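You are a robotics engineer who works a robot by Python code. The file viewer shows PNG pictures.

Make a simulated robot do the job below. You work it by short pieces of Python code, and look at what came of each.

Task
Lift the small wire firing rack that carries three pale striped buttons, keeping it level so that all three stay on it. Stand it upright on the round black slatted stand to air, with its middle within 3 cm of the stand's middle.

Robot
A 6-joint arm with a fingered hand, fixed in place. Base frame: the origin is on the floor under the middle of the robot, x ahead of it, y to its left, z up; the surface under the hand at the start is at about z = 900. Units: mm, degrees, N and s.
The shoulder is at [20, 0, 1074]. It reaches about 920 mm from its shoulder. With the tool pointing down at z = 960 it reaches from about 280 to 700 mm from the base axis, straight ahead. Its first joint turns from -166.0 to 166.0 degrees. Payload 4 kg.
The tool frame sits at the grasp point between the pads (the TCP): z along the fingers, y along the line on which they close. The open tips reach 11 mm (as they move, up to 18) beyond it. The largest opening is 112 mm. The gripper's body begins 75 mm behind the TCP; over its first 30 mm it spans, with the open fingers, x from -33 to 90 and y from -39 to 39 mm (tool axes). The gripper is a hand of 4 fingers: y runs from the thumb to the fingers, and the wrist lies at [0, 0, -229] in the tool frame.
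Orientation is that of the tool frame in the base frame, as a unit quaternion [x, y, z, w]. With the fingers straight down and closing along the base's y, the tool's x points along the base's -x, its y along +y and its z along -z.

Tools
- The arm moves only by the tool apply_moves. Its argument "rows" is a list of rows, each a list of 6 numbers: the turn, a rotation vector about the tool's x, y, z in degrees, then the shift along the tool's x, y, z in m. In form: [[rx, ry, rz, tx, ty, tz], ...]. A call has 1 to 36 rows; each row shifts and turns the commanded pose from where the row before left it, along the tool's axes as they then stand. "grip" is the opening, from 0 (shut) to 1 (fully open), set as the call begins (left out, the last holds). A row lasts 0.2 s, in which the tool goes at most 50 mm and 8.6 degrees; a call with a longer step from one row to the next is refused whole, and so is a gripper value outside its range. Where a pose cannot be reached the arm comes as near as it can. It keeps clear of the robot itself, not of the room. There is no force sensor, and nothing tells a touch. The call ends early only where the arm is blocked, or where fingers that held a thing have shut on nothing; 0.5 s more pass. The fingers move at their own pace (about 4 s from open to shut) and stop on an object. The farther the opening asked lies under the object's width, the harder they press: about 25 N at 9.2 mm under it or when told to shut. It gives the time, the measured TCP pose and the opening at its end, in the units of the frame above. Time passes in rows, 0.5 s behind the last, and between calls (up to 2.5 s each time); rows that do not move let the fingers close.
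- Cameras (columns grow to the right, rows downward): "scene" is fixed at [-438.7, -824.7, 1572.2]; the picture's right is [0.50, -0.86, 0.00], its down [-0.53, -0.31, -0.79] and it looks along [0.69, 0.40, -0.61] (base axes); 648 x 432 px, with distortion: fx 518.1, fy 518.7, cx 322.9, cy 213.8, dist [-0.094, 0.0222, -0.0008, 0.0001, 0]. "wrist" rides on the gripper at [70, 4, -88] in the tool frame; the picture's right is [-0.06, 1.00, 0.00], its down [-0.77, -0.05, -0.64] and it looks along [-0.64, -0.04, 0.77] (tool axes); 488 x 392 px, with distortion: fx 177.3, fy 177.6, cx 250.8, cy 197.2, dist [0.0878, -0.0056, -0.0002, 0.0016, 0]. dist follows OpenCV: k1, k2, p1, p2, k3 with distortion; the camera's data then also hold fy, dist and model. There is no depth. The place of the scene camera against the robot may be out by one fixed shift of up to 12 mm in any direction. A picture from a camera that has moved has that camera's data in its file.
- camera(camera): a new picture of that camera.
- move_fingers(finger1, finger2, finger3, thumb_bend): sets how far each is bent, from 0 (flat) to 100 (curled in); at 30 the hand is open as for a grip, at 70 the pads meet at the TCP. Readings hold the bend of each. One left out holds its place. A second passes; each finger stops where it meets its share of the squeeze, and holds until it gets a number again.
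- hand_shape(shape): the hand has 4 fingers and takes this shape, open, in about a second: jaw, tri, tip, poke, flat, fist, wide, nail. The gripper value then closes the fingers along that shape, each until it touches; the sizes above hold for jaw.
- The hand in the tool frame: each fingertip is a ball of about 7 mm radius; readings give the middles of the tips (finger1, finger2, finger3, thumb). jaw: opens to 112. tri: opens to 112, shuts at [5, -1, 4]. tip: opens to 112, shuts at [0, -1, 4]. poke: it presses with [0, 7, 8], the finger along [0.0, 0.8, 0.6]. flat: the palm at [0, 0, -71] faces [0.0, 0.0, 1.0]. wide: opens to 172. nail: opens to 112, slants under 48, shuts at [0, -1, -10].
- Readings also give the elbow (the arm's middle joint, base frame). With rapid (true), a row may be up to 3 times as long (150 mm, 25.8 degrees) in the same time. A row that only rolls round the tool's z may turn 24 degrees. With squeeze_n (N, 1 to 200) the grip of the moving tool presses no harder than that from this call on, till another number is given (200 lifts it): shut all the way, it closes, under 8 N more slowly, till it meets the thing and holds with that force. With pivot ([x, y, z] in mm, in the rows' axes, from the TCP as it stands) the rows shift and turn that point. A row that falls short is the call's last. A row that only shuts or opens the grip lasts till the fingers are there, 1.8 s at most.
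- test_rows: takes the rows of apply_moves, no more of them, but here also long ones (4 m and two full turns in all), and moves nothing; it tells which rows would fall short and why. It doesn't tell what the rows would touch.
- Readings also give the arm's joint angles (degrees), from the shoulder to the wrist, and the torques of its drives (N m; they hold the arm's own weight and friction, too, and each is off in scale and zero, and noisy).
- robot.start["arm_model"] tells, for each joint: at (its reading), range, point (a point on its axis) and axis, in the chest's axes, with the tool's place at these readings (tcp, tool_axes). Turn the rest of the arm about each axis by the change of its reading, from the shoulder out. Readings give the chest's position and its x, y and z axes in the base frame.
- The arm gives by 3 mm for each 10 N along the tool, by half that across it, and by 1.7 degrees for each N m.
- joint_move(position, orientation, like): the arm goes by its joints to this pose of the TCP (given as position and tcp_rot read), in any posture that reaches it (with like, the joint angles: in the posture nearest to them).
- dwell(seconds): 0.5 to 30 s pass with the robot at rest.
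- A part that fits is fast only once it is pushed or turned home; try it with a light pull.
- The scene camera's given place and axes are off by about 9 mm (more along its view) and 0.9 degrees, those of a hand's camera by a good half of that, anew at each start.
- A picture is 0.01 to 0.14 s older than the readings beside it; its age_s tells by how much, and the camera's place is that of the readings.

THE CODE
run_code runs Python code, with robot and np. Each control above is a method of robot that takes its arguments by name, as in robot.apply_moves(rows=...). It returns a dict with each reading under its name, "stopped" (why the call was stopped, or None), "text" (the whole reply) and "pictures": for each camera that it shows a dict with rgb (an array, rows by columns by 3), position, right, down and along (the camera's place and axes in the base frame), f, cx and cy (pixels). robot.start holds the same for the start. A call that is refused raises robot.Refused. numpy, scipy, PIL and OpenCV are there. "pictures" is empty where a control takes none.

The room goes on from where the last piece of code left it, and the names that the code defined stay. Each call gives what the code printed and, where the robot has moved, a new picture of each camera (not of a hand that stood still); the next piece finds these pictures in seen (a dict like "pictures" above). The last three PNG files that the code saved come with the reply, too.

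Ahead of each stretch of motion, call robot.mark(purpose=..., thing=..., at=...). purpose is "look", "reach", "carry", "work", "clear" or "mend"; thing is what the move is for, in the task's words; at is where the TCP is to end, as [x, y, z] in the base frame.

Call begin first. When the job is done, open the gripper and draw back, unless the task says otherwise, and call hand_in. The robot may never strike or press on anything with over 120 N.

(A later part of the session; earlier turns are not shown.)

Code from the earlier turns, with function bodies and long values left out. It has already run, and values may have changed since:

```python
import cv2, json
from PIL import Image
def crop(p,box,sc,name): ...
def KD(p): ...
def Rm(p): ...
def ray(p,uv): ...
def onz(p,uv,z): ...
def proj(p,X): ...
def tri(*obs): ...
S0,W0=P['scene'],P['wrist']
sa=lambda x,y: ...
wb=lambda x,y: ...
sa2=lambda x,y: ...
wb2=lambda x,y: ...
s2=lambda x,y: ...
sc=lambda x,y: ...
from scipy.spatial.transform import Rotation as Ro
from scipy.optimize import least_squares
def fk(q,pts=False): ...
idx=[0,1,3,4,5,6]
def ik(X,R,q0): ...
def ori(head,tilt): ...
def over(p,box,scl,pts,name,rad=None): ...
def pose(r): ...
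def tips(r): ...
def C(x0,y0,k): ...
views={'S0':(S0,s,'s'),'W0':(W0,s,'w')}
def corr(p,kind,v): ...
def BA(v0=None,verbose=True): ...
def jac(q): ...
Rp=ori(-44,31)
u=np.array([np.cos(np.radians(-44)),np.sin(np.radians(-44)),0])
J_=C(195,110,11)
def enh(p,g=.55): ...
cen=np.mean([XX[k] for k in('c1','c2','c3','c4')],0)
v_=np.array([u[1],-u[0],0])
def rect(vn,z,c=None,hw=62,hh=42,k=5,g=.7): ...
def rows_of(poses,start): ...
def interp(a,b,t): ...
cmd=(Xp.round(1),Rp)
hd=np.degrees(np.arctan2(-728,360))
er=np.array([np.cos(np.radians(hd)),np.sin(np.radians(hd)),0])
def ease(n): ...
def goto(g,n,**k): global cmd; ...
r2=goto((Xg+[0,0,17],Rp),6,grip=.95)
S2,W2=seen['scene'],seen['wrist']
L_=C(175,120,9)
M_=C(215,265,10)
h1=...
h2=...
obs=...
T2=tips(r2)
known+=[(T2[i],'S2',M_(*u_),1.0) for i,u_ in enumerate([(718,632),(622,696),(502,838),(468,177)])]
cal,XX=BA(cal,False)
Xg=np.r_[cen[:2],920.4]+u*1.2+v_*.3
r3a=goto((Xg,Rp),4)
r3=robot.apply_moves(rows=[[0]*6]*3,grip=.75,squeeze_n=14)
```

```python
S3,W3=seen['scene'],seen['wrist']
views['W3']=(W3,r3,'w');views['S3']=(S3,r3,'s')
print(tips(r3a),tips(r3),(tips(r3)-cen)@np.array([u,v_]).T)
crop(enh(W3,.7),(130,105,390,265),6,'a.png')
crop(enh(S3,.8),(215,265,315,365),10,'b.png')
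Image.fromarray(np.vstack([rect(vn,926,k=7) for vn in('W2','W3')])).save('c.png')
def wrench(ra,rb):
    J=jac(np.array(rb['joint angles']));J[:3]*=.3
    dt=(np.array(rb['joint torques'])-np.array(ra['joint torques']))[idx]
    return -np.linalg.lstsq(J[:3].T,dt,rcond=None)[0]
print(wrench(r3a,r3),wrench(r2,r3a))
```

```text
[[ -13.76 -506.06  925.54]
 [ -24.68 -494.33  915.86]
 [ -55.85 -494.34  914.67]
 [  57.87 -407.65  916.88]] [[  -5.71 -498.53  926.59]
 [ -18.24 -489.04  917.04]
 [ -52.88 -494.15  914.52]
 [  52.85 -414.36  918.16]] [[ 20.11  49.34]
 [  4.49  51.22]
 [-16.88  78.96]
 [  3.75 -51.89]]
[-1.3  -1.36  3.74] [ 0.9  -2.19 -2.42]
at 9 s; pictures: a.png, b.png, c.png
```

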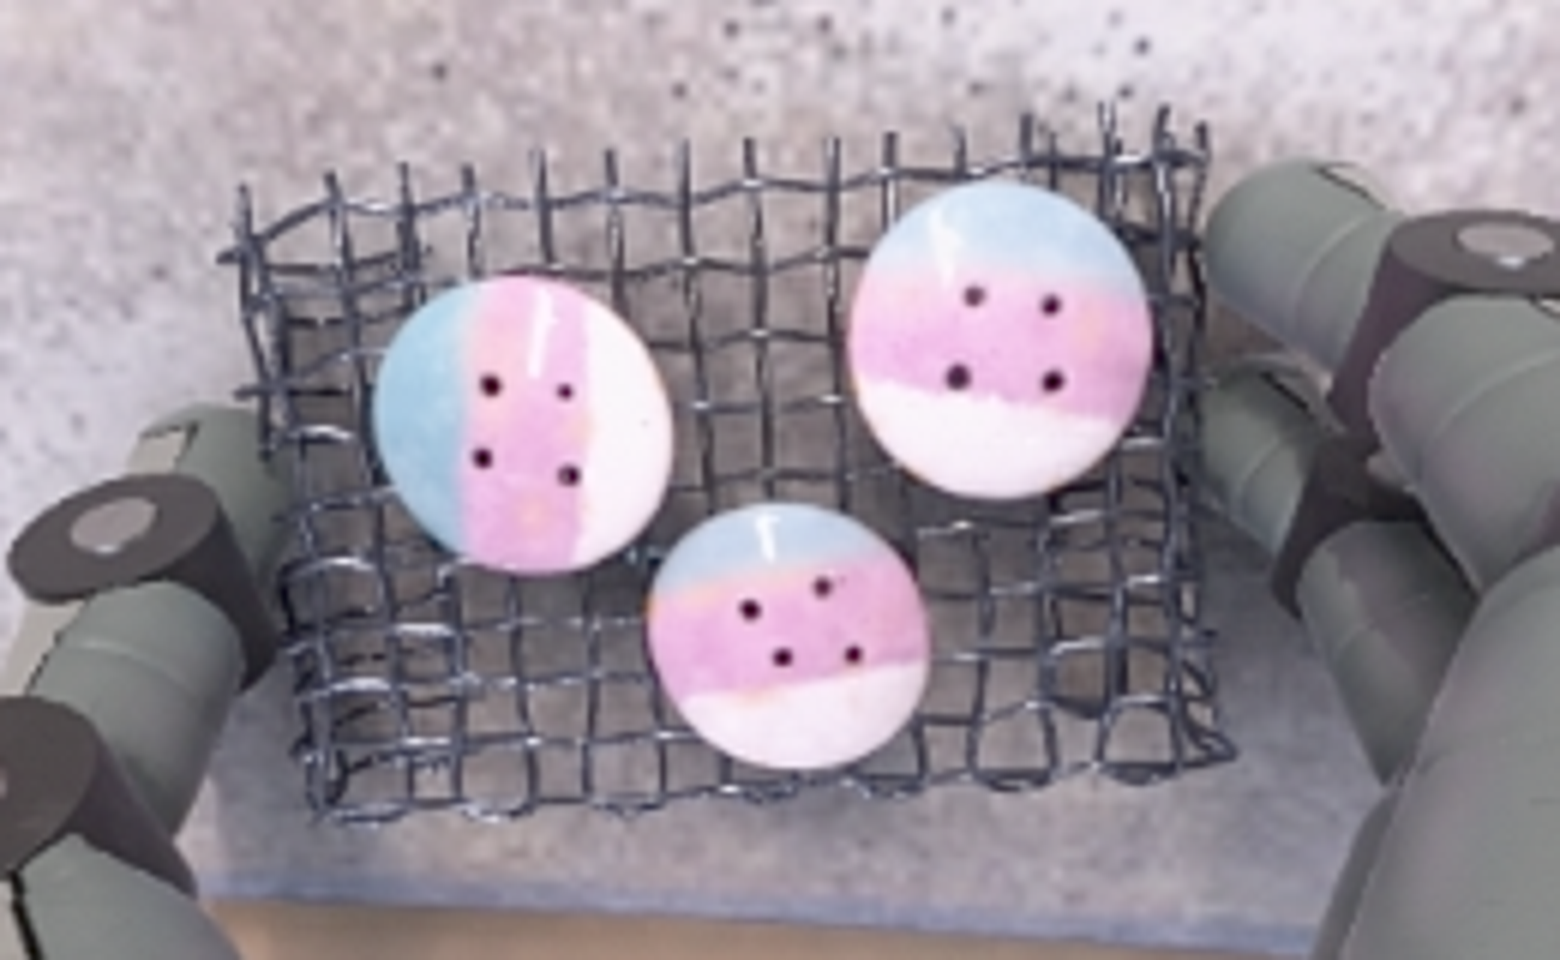

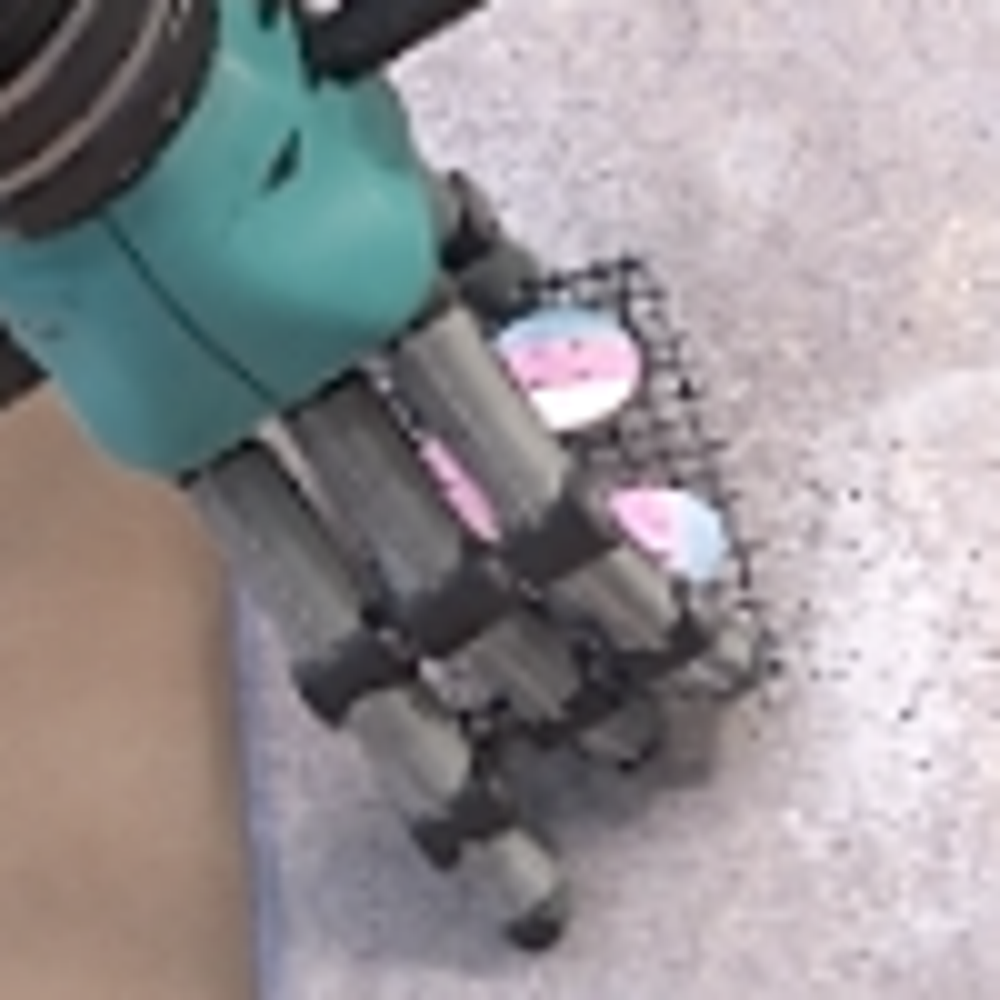

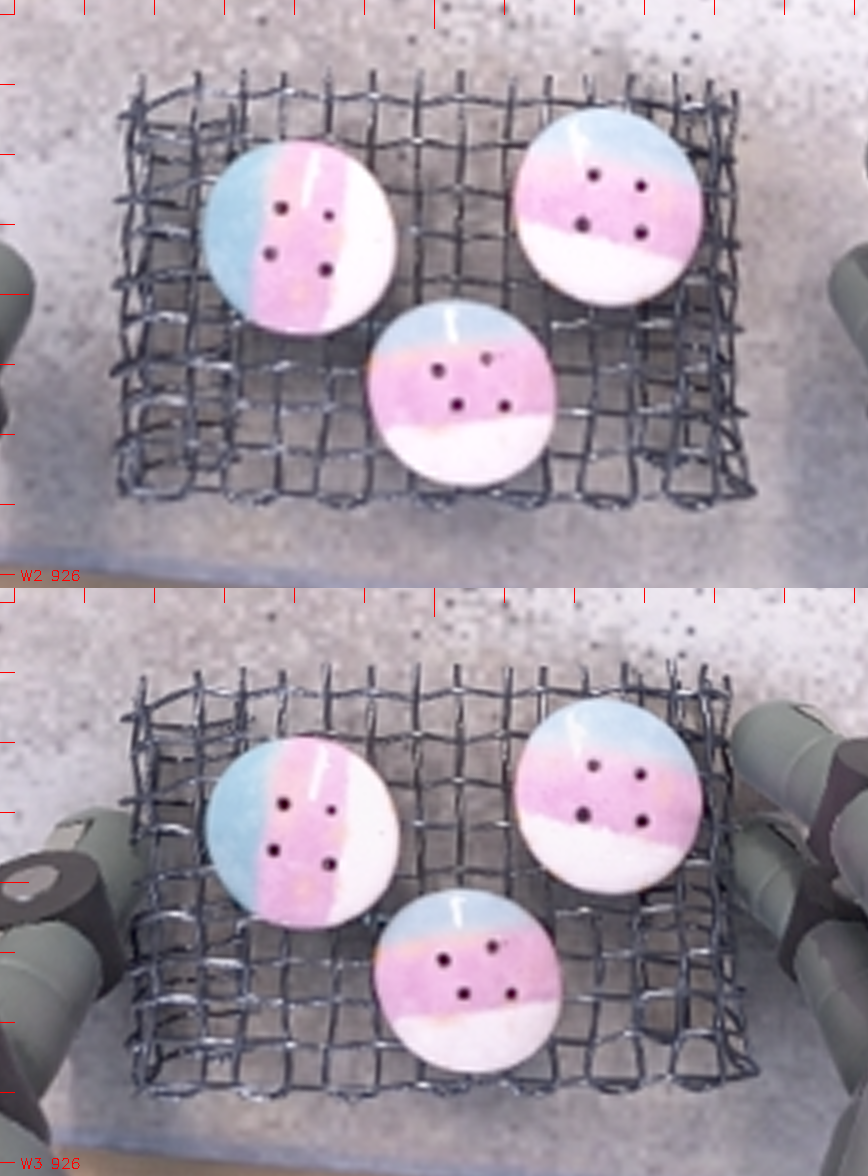

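```python
robot.mark(purpose="carry",thing="small wire firing rack with three buttons",at=[376.,-720.,932.])
r4=goto((Xg+[0,0,10],Rp),4)
```

```text
t: 10.0
position: [16.7, -449.2, 929.7]
tcp_rot: [0.893, -0.362, 0.247, 0.099]
opening: 84.6
shape: tri
bend: [42.0, 38.0, 21.0, 39.0]
fingertips: [[19.0, 45.0, 4.7], [-0.3, 51.0, 4.0], [-18.7, 69.6, 0.4], [0.2, -52.2, 2.9]]
joint angles: [109.0, 31.8, 0.0, 126.9, -28.0, 6.3, 32.0]
joint torques: [-0.64, -16.88, -0.66, -4.0, -0.58, -0.33, 0.01]
elbow: [-58.0, -223.9, 1384.7]
joints allow a turn about the tool's z of: [140.0, -200.0]
chest position: [0.3, 0.6, 1074.8]
chest axes: [[1.0, 0.0, 0.0], [0.0, 1.0, 0.0], [0.0, 0.0, 1.0]]
at 10 s; pictures: scene, wrist
```

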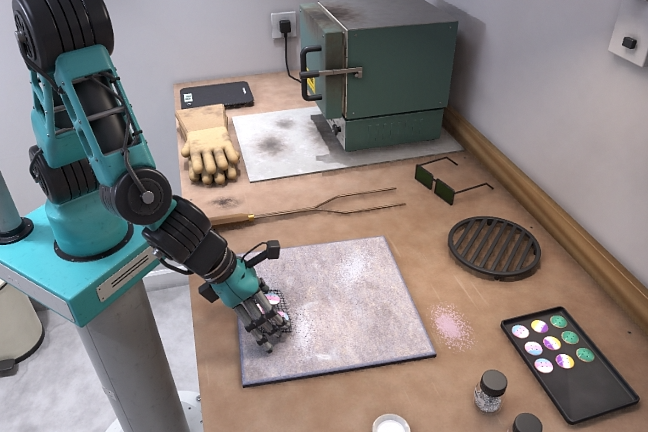

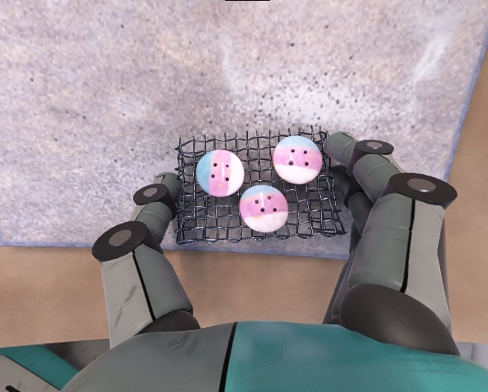

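```python
S4,W4=seen['scene'],seen['wrist']
views['W4']=(W4,r4,'w');views['S4']=(S4,r4,'s')
print(tips(r4),(tips(r4)-cen)@np.array([u,v_]).T)
crop(enh(W4,.7),(130,105,390,265),6,'a.png')
crop(enh(S4,.8),(215,265,315,365),10,'b.png')
Image.fromarray(np.vstack([rect('W2',926,k=7),rect('W4',932,k=7)])).save('c.png')
```

```text
[[  -1.18 -494.55  935.33]
 [ -17.5  -487.07  926.01]
 [ -43.1  -488.14  919.62]
 [  54.22 -412.87  927.42]] [[ 20.59  43.33]
 [  3.66  49.28]
 [-14.01  67.84]
 [  3.71 -53.92]]
at 10 s; pictures: a.png, b.png, c.png
```

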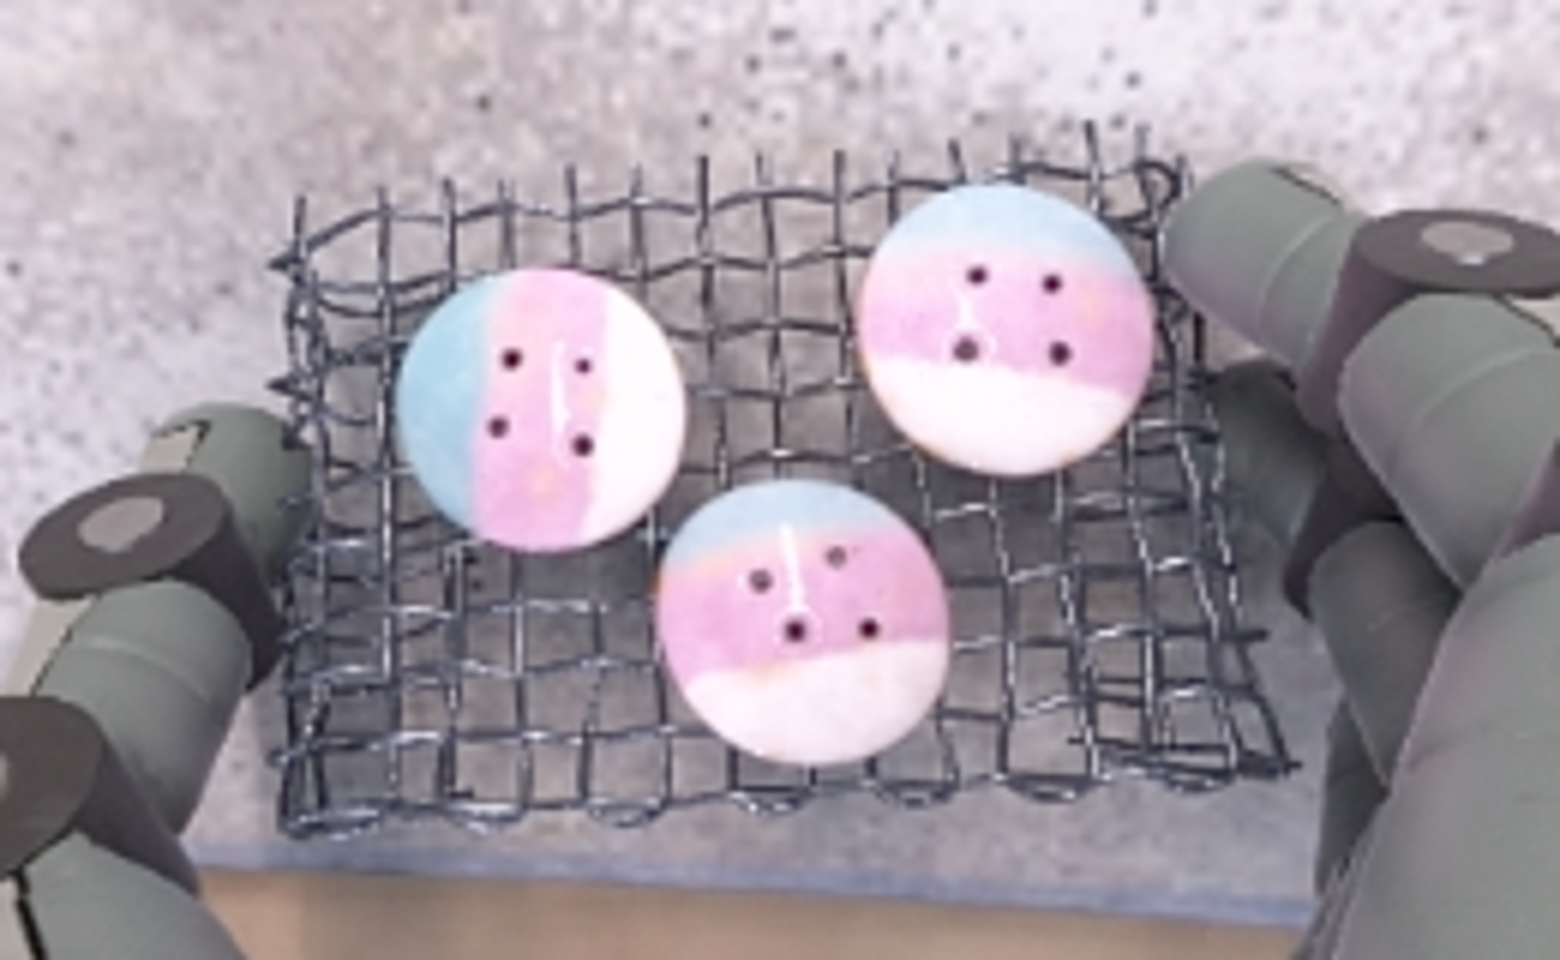

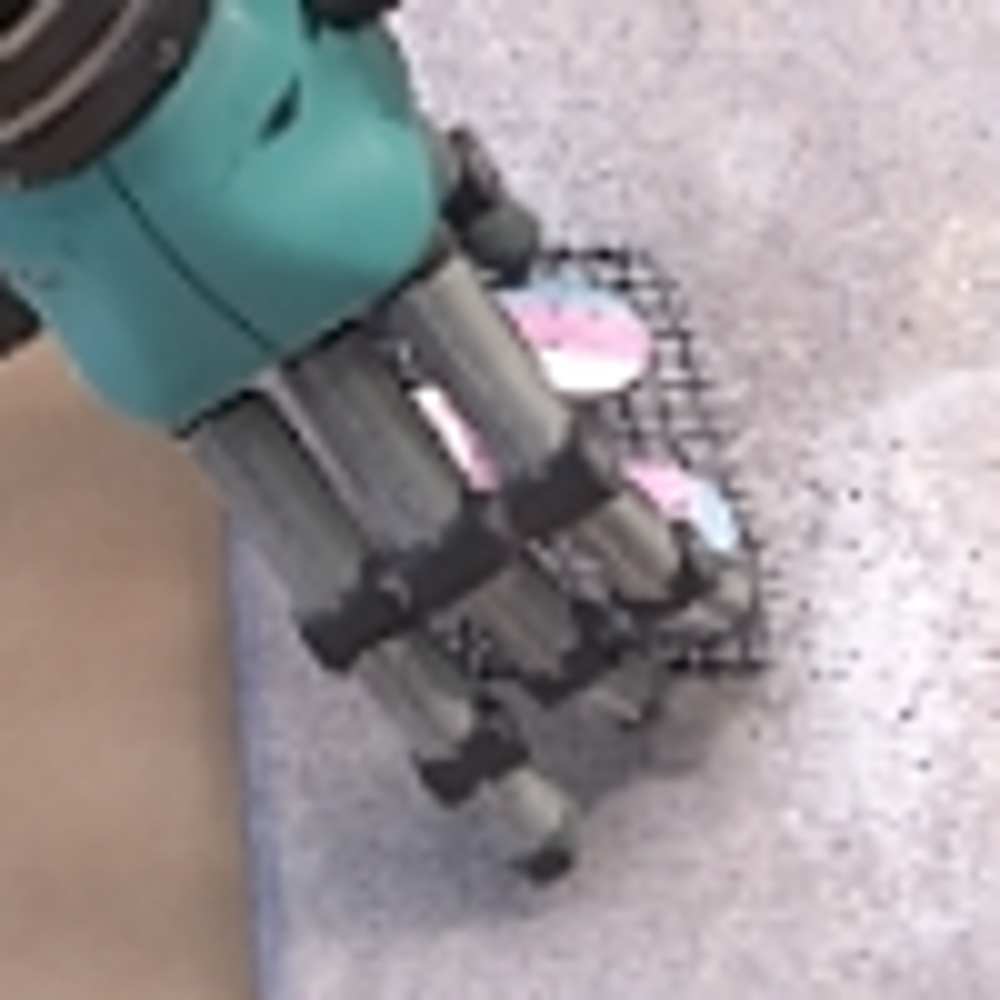

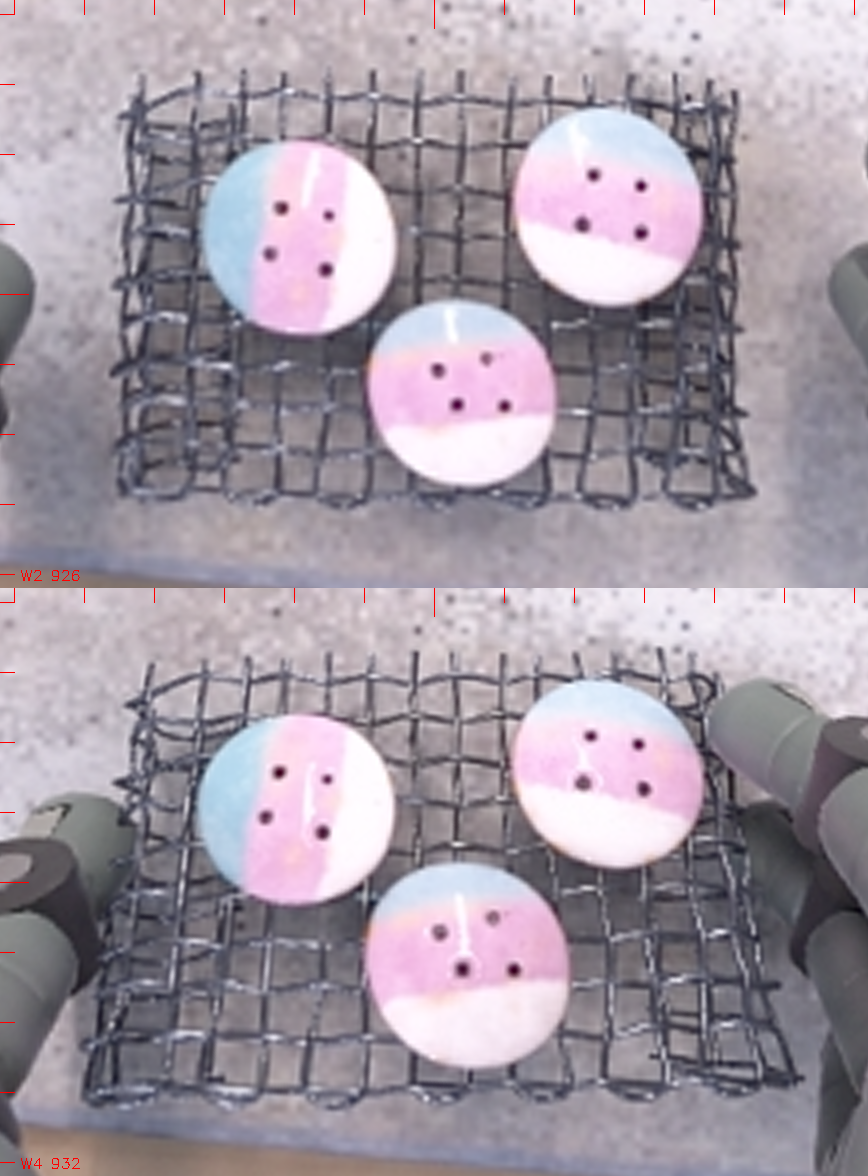

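```python
N_=C(130,105,6)
m3=[(331,174),(403,165),(468,167),(541,150),(610,150),(684,142),(749,140),(831,140),(890,133),(960,125),(1026,116),(1104,103),(1163,108),(243,186),(495,820),(628,816),(758,797),(878,795),(1013,787),(1140,780),(1236,750),(219,260)]
m4=[(383,189),(447,182),(505,181),(571,168),(636,166),(703,157),(764,154),(839,152),(894,150),(953,143),(1016,135),(1090,122),(1142,128),(301,198),(487,829),(630,826),(772,811),(905,804),(1055,798),(1195,789),(1299,766),(271,265)]
h3=[(490,385),(565,391),(483,458),(569,474),(750,609),(822,587),(782,657),(853,654),(974,296),(1051,304),(958,377),(1052,381)]
h4=[(512,358),(583,366),(498,427),(583,444),(761,580),(836,556),(795,630),(869,628),(977,274),(1052,283),(966,349),(1060,353)]
Bs=np.array([u,v_,np.cross(u,v_)]).T;print(Bs[:,2])
W3c=corr(W3,'w',cal);c0=np.r_[cen[:2],908.]
M3=np.array([onz(W3c,N_(*a),925.5) for a in m3])-c0;H3=np.array([onz(W3c,N_(*a),929.5) for a in h3])-c0
def fitpose(p,M,uv,x0):
    f=lambda v:(proj(p,M@Ro.from_rotvec(v[3:]).as_matrix().T+v[:3])-uv).ravel()
    r=least_squares(f,x0,x_scale=[1,1,1,.02,.02,.02]);R=Ro.from_rotvec(r.x[3:]).as_matrix()
    print('base centre',r.x[:3],'normal',R[:,2],'tilt',np.degrees(np.arccos(R[2,2])).round(1),'rms',r.fun.std().round(2));return r.x[:3],R
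W4c=corr(W4,'w',cal)
t_,R_=fitpose(W4c,M3,np.array([N_(*a) for a in m4]),np.r_[c0,0,0,0])
t2_,R2_=fitpose(W4c,H3,np.array([N_(*a) for a in h4]),np.r_[c0,0,0,0])
print([t_+R_@(u*a+v_*b) for a in(-30,30) for b in(-36,36)])
print(proj(W4c,H3@R_.T+t_)-np.array([N_(*a) for a in h4]))
```

```text
[ 0. -0. -1.]
base centre [  13.14 -447.99  919.91] normal [ 0.21 -0.19  0.96] tilt 16.6 rms 0.43
base centre [  13.04 -447.79  919.84] normal [ 0.23 -0.21  0.95] tilt 17.9 rms 0.13
[array([  17.36, -402.05,  928.1 ]), array([ -32.47, -454.01,  928.82]), array([  58.75, -441.98,  911.  ]), array([   8.91, -493.94,  911.72])]
[[-0.15  0.56]
 [ 0.02  0.09]
 [ 0.18  0.62]
 [-0.04  0.33]
 [ 0.23  0.51]
 [ 0.15  0.64]
 [ 0.15  0.76]
 [ 0.3   0.56]
 [ 0.33  0.34]
 [ 0.37 -0.08]
 [ 0.25  0.29]
 [ 0.14  0.13]]
at 10 s; pictures: none, as the robot has not moved
```

```python
robot.mark(purpose="mend",thing="small wire firing rack",at=Xg.round(1).tolist())
r5a=robot.move_fingers(finger1=38,finger3=0);print(r5a['text'])
```

```text
t: 11.0
position: [16.6, -449.3, 929.5]
tcp_rot: [0.893, -0.362, 0.247, 0.099]
opening: 91.2
shape: fingers
bend: [38.0, 38.0, 2.0, 38.0]
fingertips: [[19.1, 51.1, 4.8], [-0.3, 51.0, 4.0], [-18.6, 87.0, -11.4], [0.0, -52.8, 3.6]]
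joint angles: [109.0, 31.8, 0.0, 126.9, -28.0, 6.3, 32.0]
joint torques: [-0.92, -17.4, -0.6, -3.8, -0.67, -0.38, 0.03]
elbow: [-58.0, -223.9, 1384.7]
chest position: [0.3, 0.6, 1074.8]
chest axes: [[1.0, 0.0, 0.0], [0.0, 1.0, 0.0], [0.0, 0.0, 1.0]]
at 11 s; pictures: scene, wrist
```

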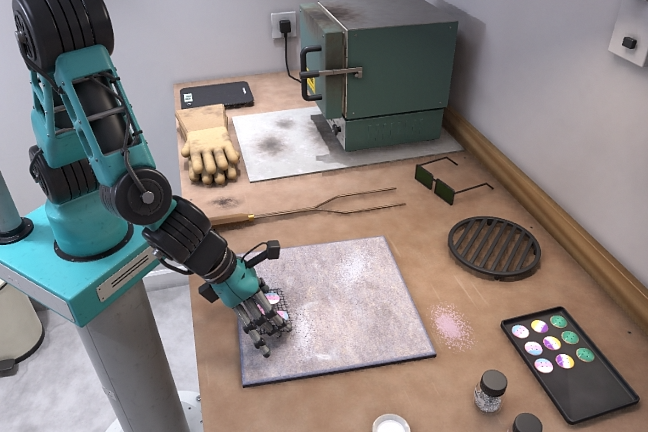

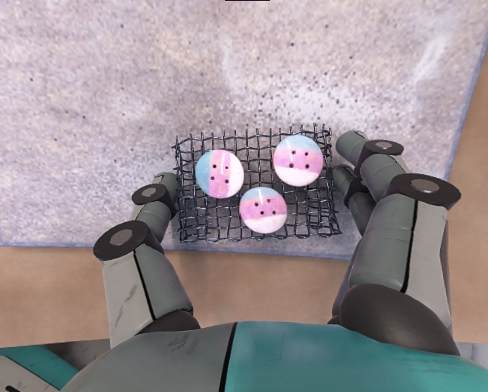

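```python
S5,W5=seen['scene'],seen['wrist']
def holes(p,guess,win=3):
    g=p['rgb'][...,0].astype(np.float32);gs=cv2.GaussianBlur(g,(0,0),.8);out=[]
    for x,y in guess:
        x,y=int(round(x)),int(round(y));w=gs[y-win:y+win+1,x-win:x+win+1];j,i=np.unravel_index(w.argmin(),w.shape);x+=i-win;y+=j-win
        w=g[y-3:y+4,x-3:x+4];w=np.clip(np.median(w)-15-w,0,None);yy,xx=np.mgrid[-3:4,-3:4]
        out.append((x+(w*xx).sum()/w.sum(),y+(w*yy).sum()/w.sum()))
    return np.array(out)
u3=holes(W3,[N_(*a) for a in h3]);H3=np.array([onz(W3c,a,929.5) for a in u3])-c0
u4=holes(W4,[N_(*a) for a in h4]);fitpose(W4c,H3,u4,np.r_[c0,0,0,0])
u5=holes(W5,(u3+u4)/2+[.7,0]);t5,R5=fitpose(corr(W5,'w',cal),H3,u5,np.r_[c0,0,0,0])
print([t5+R5@(u*a+v_*b) for a in(-30,30) for b in(-36,36)])
q=corr(W5,'w',cal);q['rgb']=enh(W5,.7)
over(q,(130,105,390,265),6,np.r_[M3,H3]@R5.T+t5,'a.png')
```

```text
base centre [  13.07 -447.76  919.81] normal [ 0.23 -0.21  0.95] tilt 17.8 rms 0.08
base centre [  14.6  -449.16  918.83] normal [ 0.11 -0.09  0.99] tilt 8.2 rms 0.08
[array([  18.65, -402.64,  922.69]), array([ -31.77, -454.03,  923.53]), array([  60.97, -444.3 ,  914.12]), array([  10.55, -495.69,  914.96])]
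at 11 s; pictures: a.png
```

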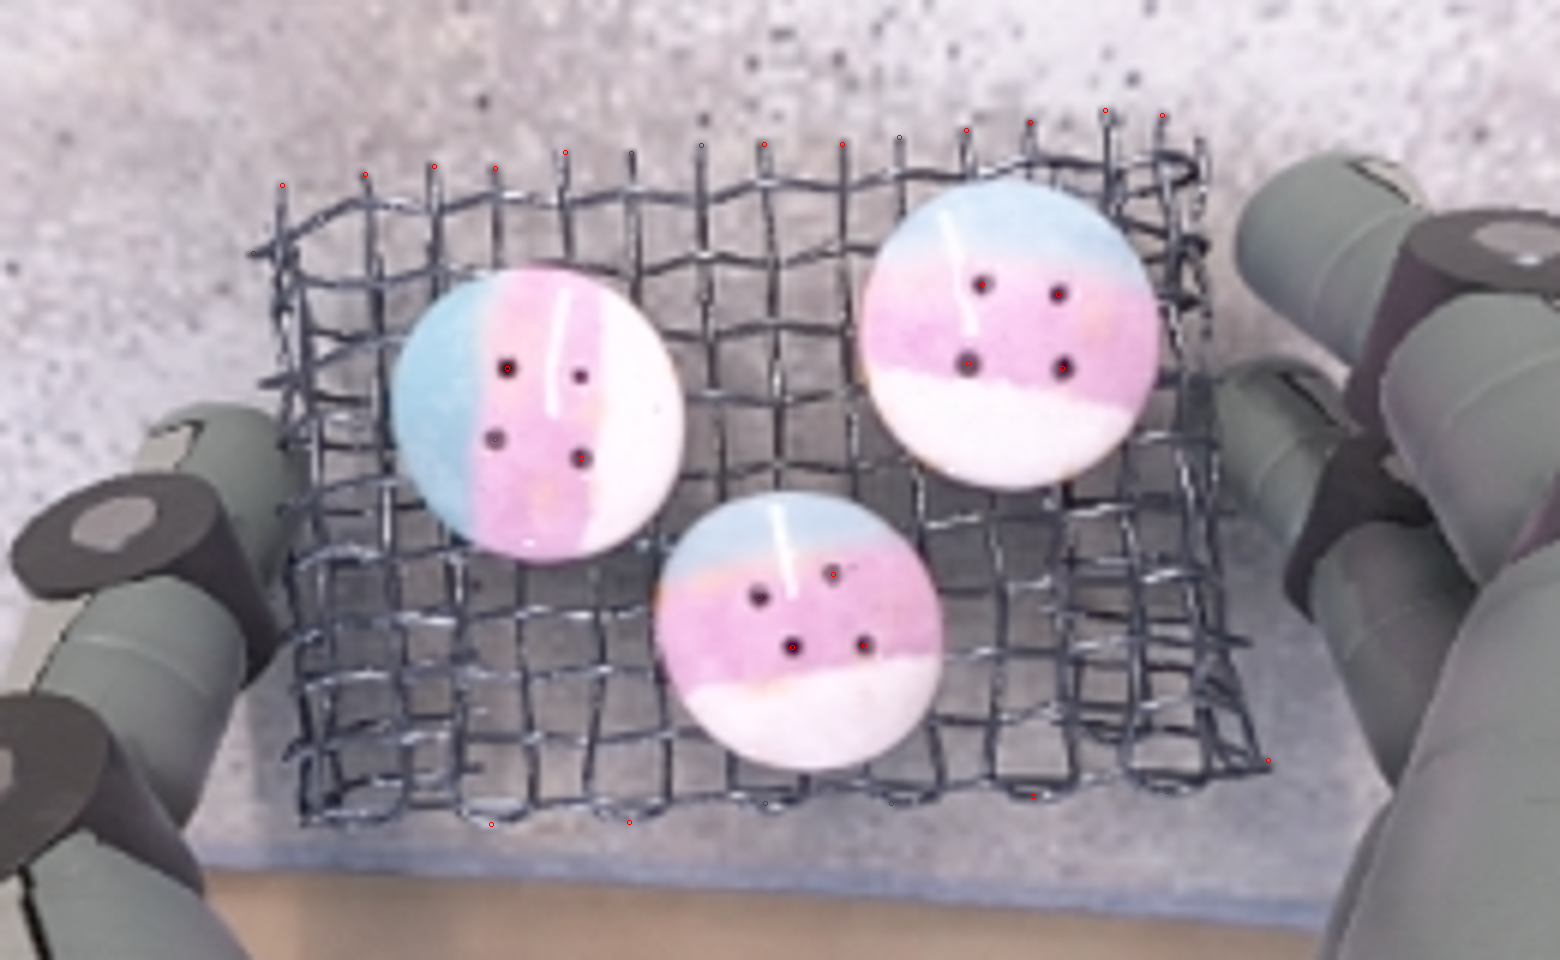

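```python
def snap(guess):
    rr=robot.camera(camera='wrist');p=rr['pictures']['wrist'];uu=holes(p,guess);print(rr.get('t'),rr['text'][:80].replace('\n',' '));t,R=fitpose(corr(p,'w',cal),H3,uu,np.r_[t5,0,0,0]);return p,uu
p,u6=snap(u5)
p,u6=snap(u6)
```

```text
None taken
base centre [  14.59 -449.17  918.82] normal [ 0.11 -0.09  0.99] tilt 8.2 rms 0.08
None taken
base centre [  14.61 -449.17  918.81] normal [ 0.11 -0.09  0.99] tilt 8.2 rms 0.08
at 11 s; pictures: none, as the robot has not moved
```

```python
pin=np.array([0,0,3.8])
def at_pinch(Pn,R): return (np.array(Pn,float)-R@pin,R)
P0=cmd[0]+cmd[1]@pin
g=at_pinch(P0+[0,0,16],ori(-44,38.5))
robot.mark(purpose="carry",thing="small wire firing rack with three buttons",at=[379.,-727.,931.])
r6=goto(g,6)
p,u6=snap(u5)
```

```text
t: 12.6
position: [15.8, -450.4, 945.9]
tcp_rot: [0.876, -0.351, 0.306, 0.124]
opening: 90.8
shape: fingers
bend: [38.0, 38.0, 1.0, 38.0]
fingertips: [[19.1, 51.1, 4.8], [-0.3, 51.0, 4.0], [-19.2, 87.1, -12.1], [0.0, -52.8, 3.6]]
joint angles: [114.1, 32.0, 0.0, 129.3, -36.0, 2.9, 26.6]
joint torques: [-0.48, -17.21, -0.95, -3.65, -0.89, -0.32, -0.04]
elbow: [-77.1, -217.6, 1383.7]
joints allow a turn about the tool's z of: [140.0, -200.0]
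chest position: [0.2, 0.5, 1074.8]
chest axes: [[1.0, 0.0, 0.0001], [0.0, 1.0, 0.0001], [-0.0001, -0.0001, 1.0]]
None taken
base centre [  15.24 -450.12  932.42] normal [0.01 0.01 1.  ] tilt 1.1 rms 0.11
at 13 s; pictures: scene, wrist
```

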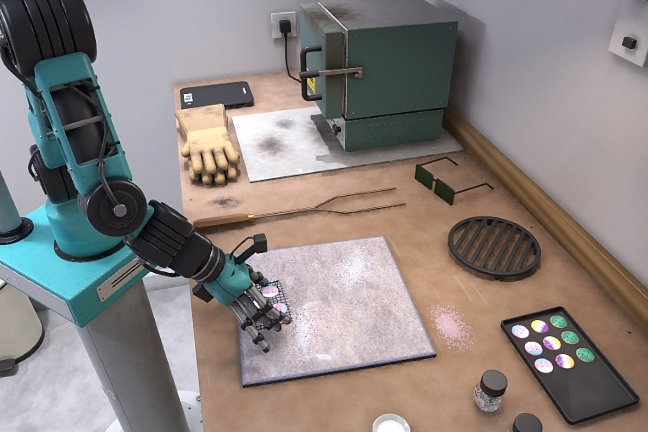

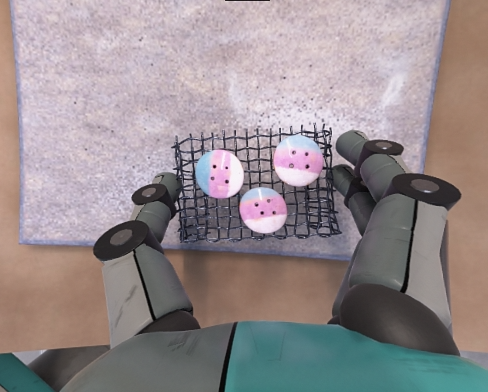

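```python
S6,W6=seen['scene'],seen['wrist']
print(u6-u5)
a=np.stack([enh(W5)[...,1],enh(W6)[...,1],enh(W6)[...,1]],-1);crop(a,(130,105,390,265),6,'a.png')
for r_,p_ in((r3,W3),(r5a,W5),(r6,W6)):
    X,R=pose(r_);print(R.T@(p_['position']-X),R.T@p_['along'])
print(tips(r6))
crop(enh(S6,.8),(215,255,315,365),9,'b.png')
```

```text
[[-0.02  0.25]
 [-0.03  0.16]
 [-0.05  0.19]
 [ 0.01  0.24]
 [ 0.05  0.42]
 [-0.07  0.11]
 [ 0.01  0.15]
 [-0.06  0.19]
 [ 0.03  0.02]
 [ 0.21  0.14]
 [ 0.13 -0.11]
 [ 0.11  0.23]]
[ 68.45   3.64 -87.23] [-0.64 -0.04  0.77]
[ 71.16   5.05 -87.61] [-0.64 -0.04  0.77]
[ 69.07   3.89 -85.73] [-0.64 -0.04  0.77]
[[  -6.55 -499.71  954.18]
 [ -17.82 -488.83  942.71]
 [ -60.7  -497.77  943.6 ]
 [  53.91 -413.8   942.96]]
at 13 s; pictures: a.png, b.png
```

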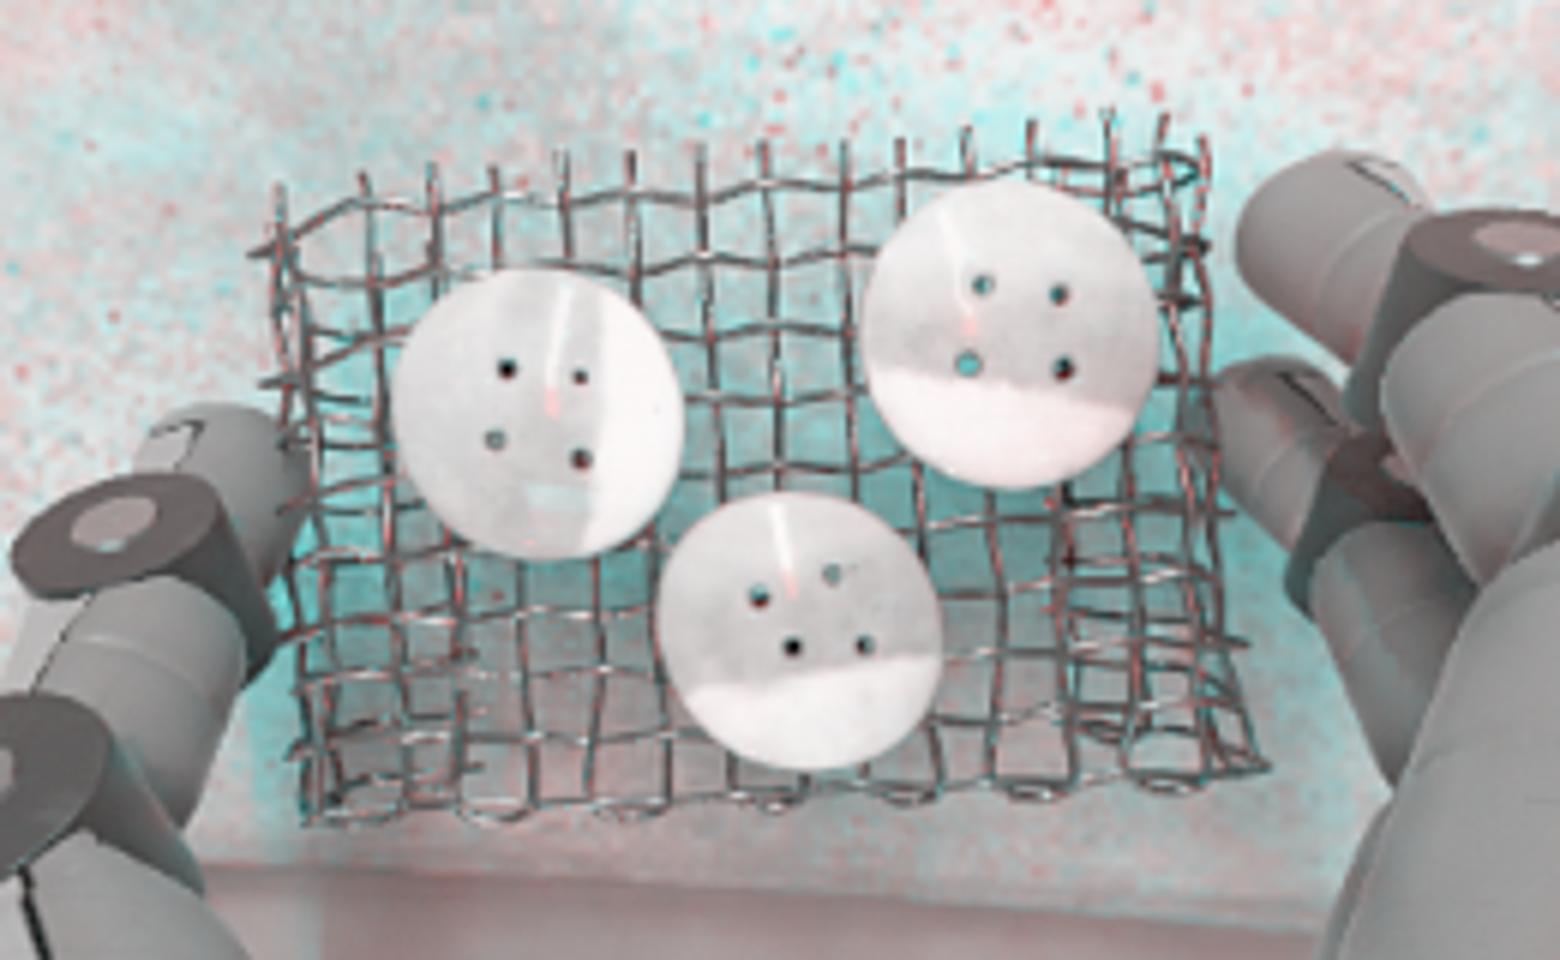

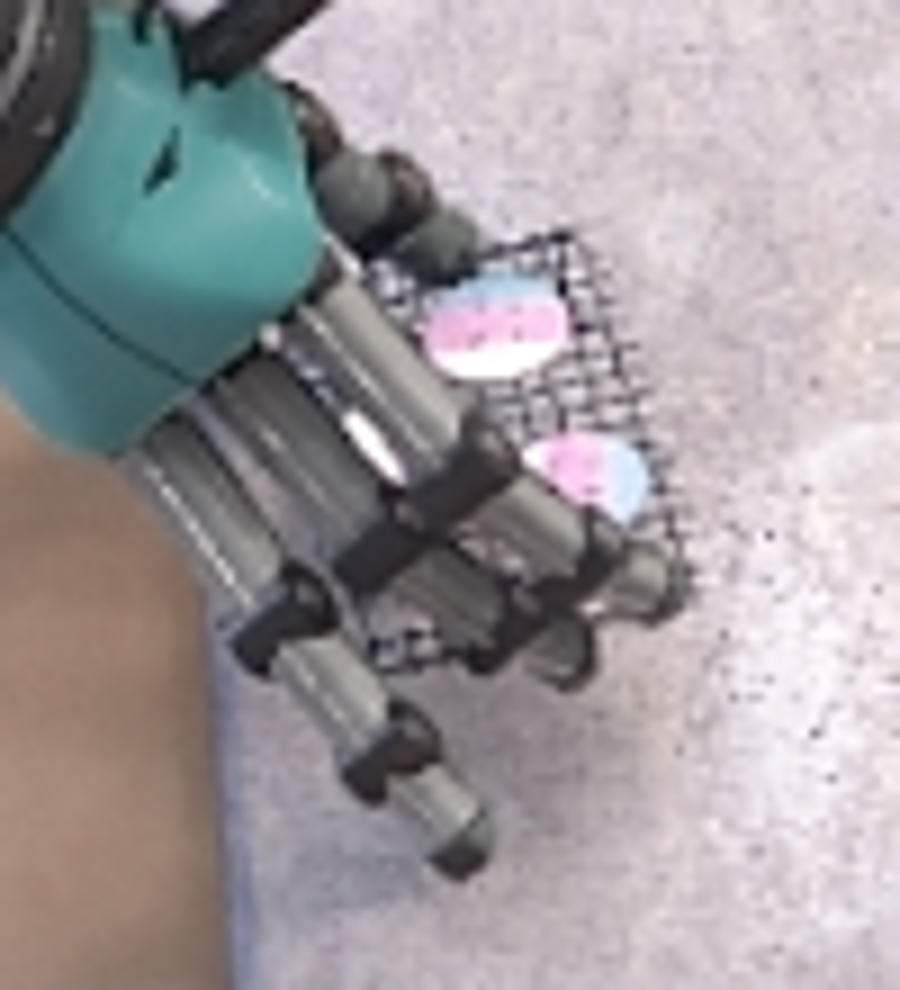

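```python
Pa=cmd[0]+cmd[1]@pin;Pb=np.array([379.,-727.,951.])+er*3
ps=[]
n=22
for t in np.linspace(0,1,n+1)[1:]:
    e=t*t*(3-2*t)
    ps.append(at_pinch(Pa+(Pb-Pa)*e+[0,0,22*np.sin(np.pi*t)**1.3 if t<1 else 0],ori(-44+(hd+44)*e,38.5)))
rows=rows_of(ps,cmd)
tt=robot.test_rows(rows=rows)['text'];print(tt)
if 'every row is in reach' in tt:
    r7=robot.apply_moves(rows=rows);cmd=ps[-1];print(r7['text'],cmd[0])
    p,u7=snap(u6);print(u7-u6)
```

```text
every row is in reach
fingertips at the last pose, as now bent (base frame): [[342.0, -766.0, 962.0], [335.0, -752.0, 951.0], [292.0, -746.0, 951.0], [428.0, -706.0, 952.0]]
t: 17.5
position: [379.7, -726.0, 954.6]
tcp_rot: [0.802, -0.498, 0.281, 0.173]
opening: 90.8
shape: fingers
bend: [38.0, 38.0, 1.0, 38.0]
fingertips: [[19.1, 51.1, 4.8], [-0.3, 51.0, 4.0], [-19.2, 87.1, -12.1], [0.0, -52.8, 3.6]]
joint angles: [63.7, 66.2, 0.0, 42.7, -0.3, 32.5, 90.1]
joint torques: [-0.51, -29.17, -0.6, -7.88, -0.02, -0.69, -0.04]
elbow: [185.3, -332.4, 1196.8]
joints allow a turn about the tool's z of: [80.0, -260.0]
chest position: [0.3, 0.6, 1074.8]
chest axes: [[1.0, 0.0, 0.0], [0.0, 1.0, 0.0], [0.0, 0.0, 1.0]] [ 379.28 -727.57  953.97]
None taken
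base centre [ 122.79 -929.33  955.43] normal [-0.16 -0.19  0.97] tilt 14.2 rms 14.99
[[ 0.12  0.09]
 [-0.01  0.21]
 [ 0.24  0.12]
 [ 0.03  0.16]
 [-0.02 -0.1 ]
 [ 0.19  0.21]
 [ 0.1   0.16]
 [ 0.22  0.08]
 [ 0.17  0.25]
 [ 0.05  0.2 ]
 [ 0.07  0.38]
 [ 0.04  0.16]]
at 17 s; pictures: scene, wrist
```

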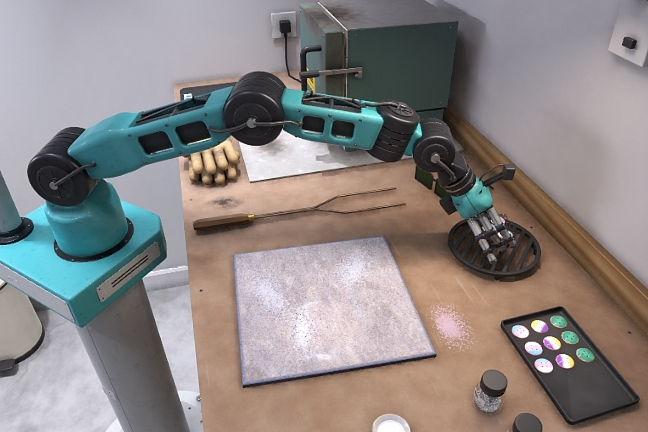

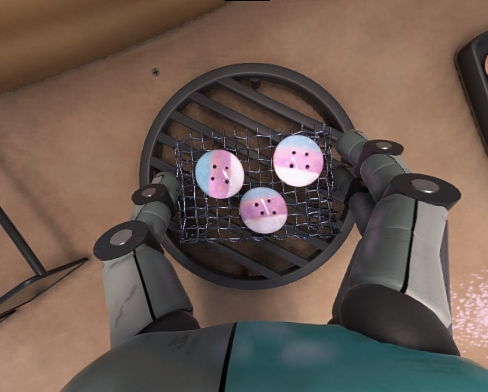

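```python
S7,W7=seen['scene'],seen['wrist']
t7,R7=fitpose(corr(W7,'w',cal),H3,u7,np.r_[379,-727,942,0,0,-.34])
X,R=pose(r7);print(R.T@(W7['position']-X))
crop(enh(W7,.6),(120,45,390,300),5,'a.png')
q=corr(S7,'s',cal);q['rgb']=enh(S7,.7)
over(q,(435,185,555,295),10,tips(r7),'b.png',7)
crop(enh(S0,.6),(435,200,555,295),12,'c.png')
```

```text
base centre [ 379.37 -724.84  943.95] normal [0.01 0.01 1.  ] tilt 0.7 rms 0.08
[ 70.38   3.62 -88.42]
at 17 s; pictures: a.png, b.png, c.png
```

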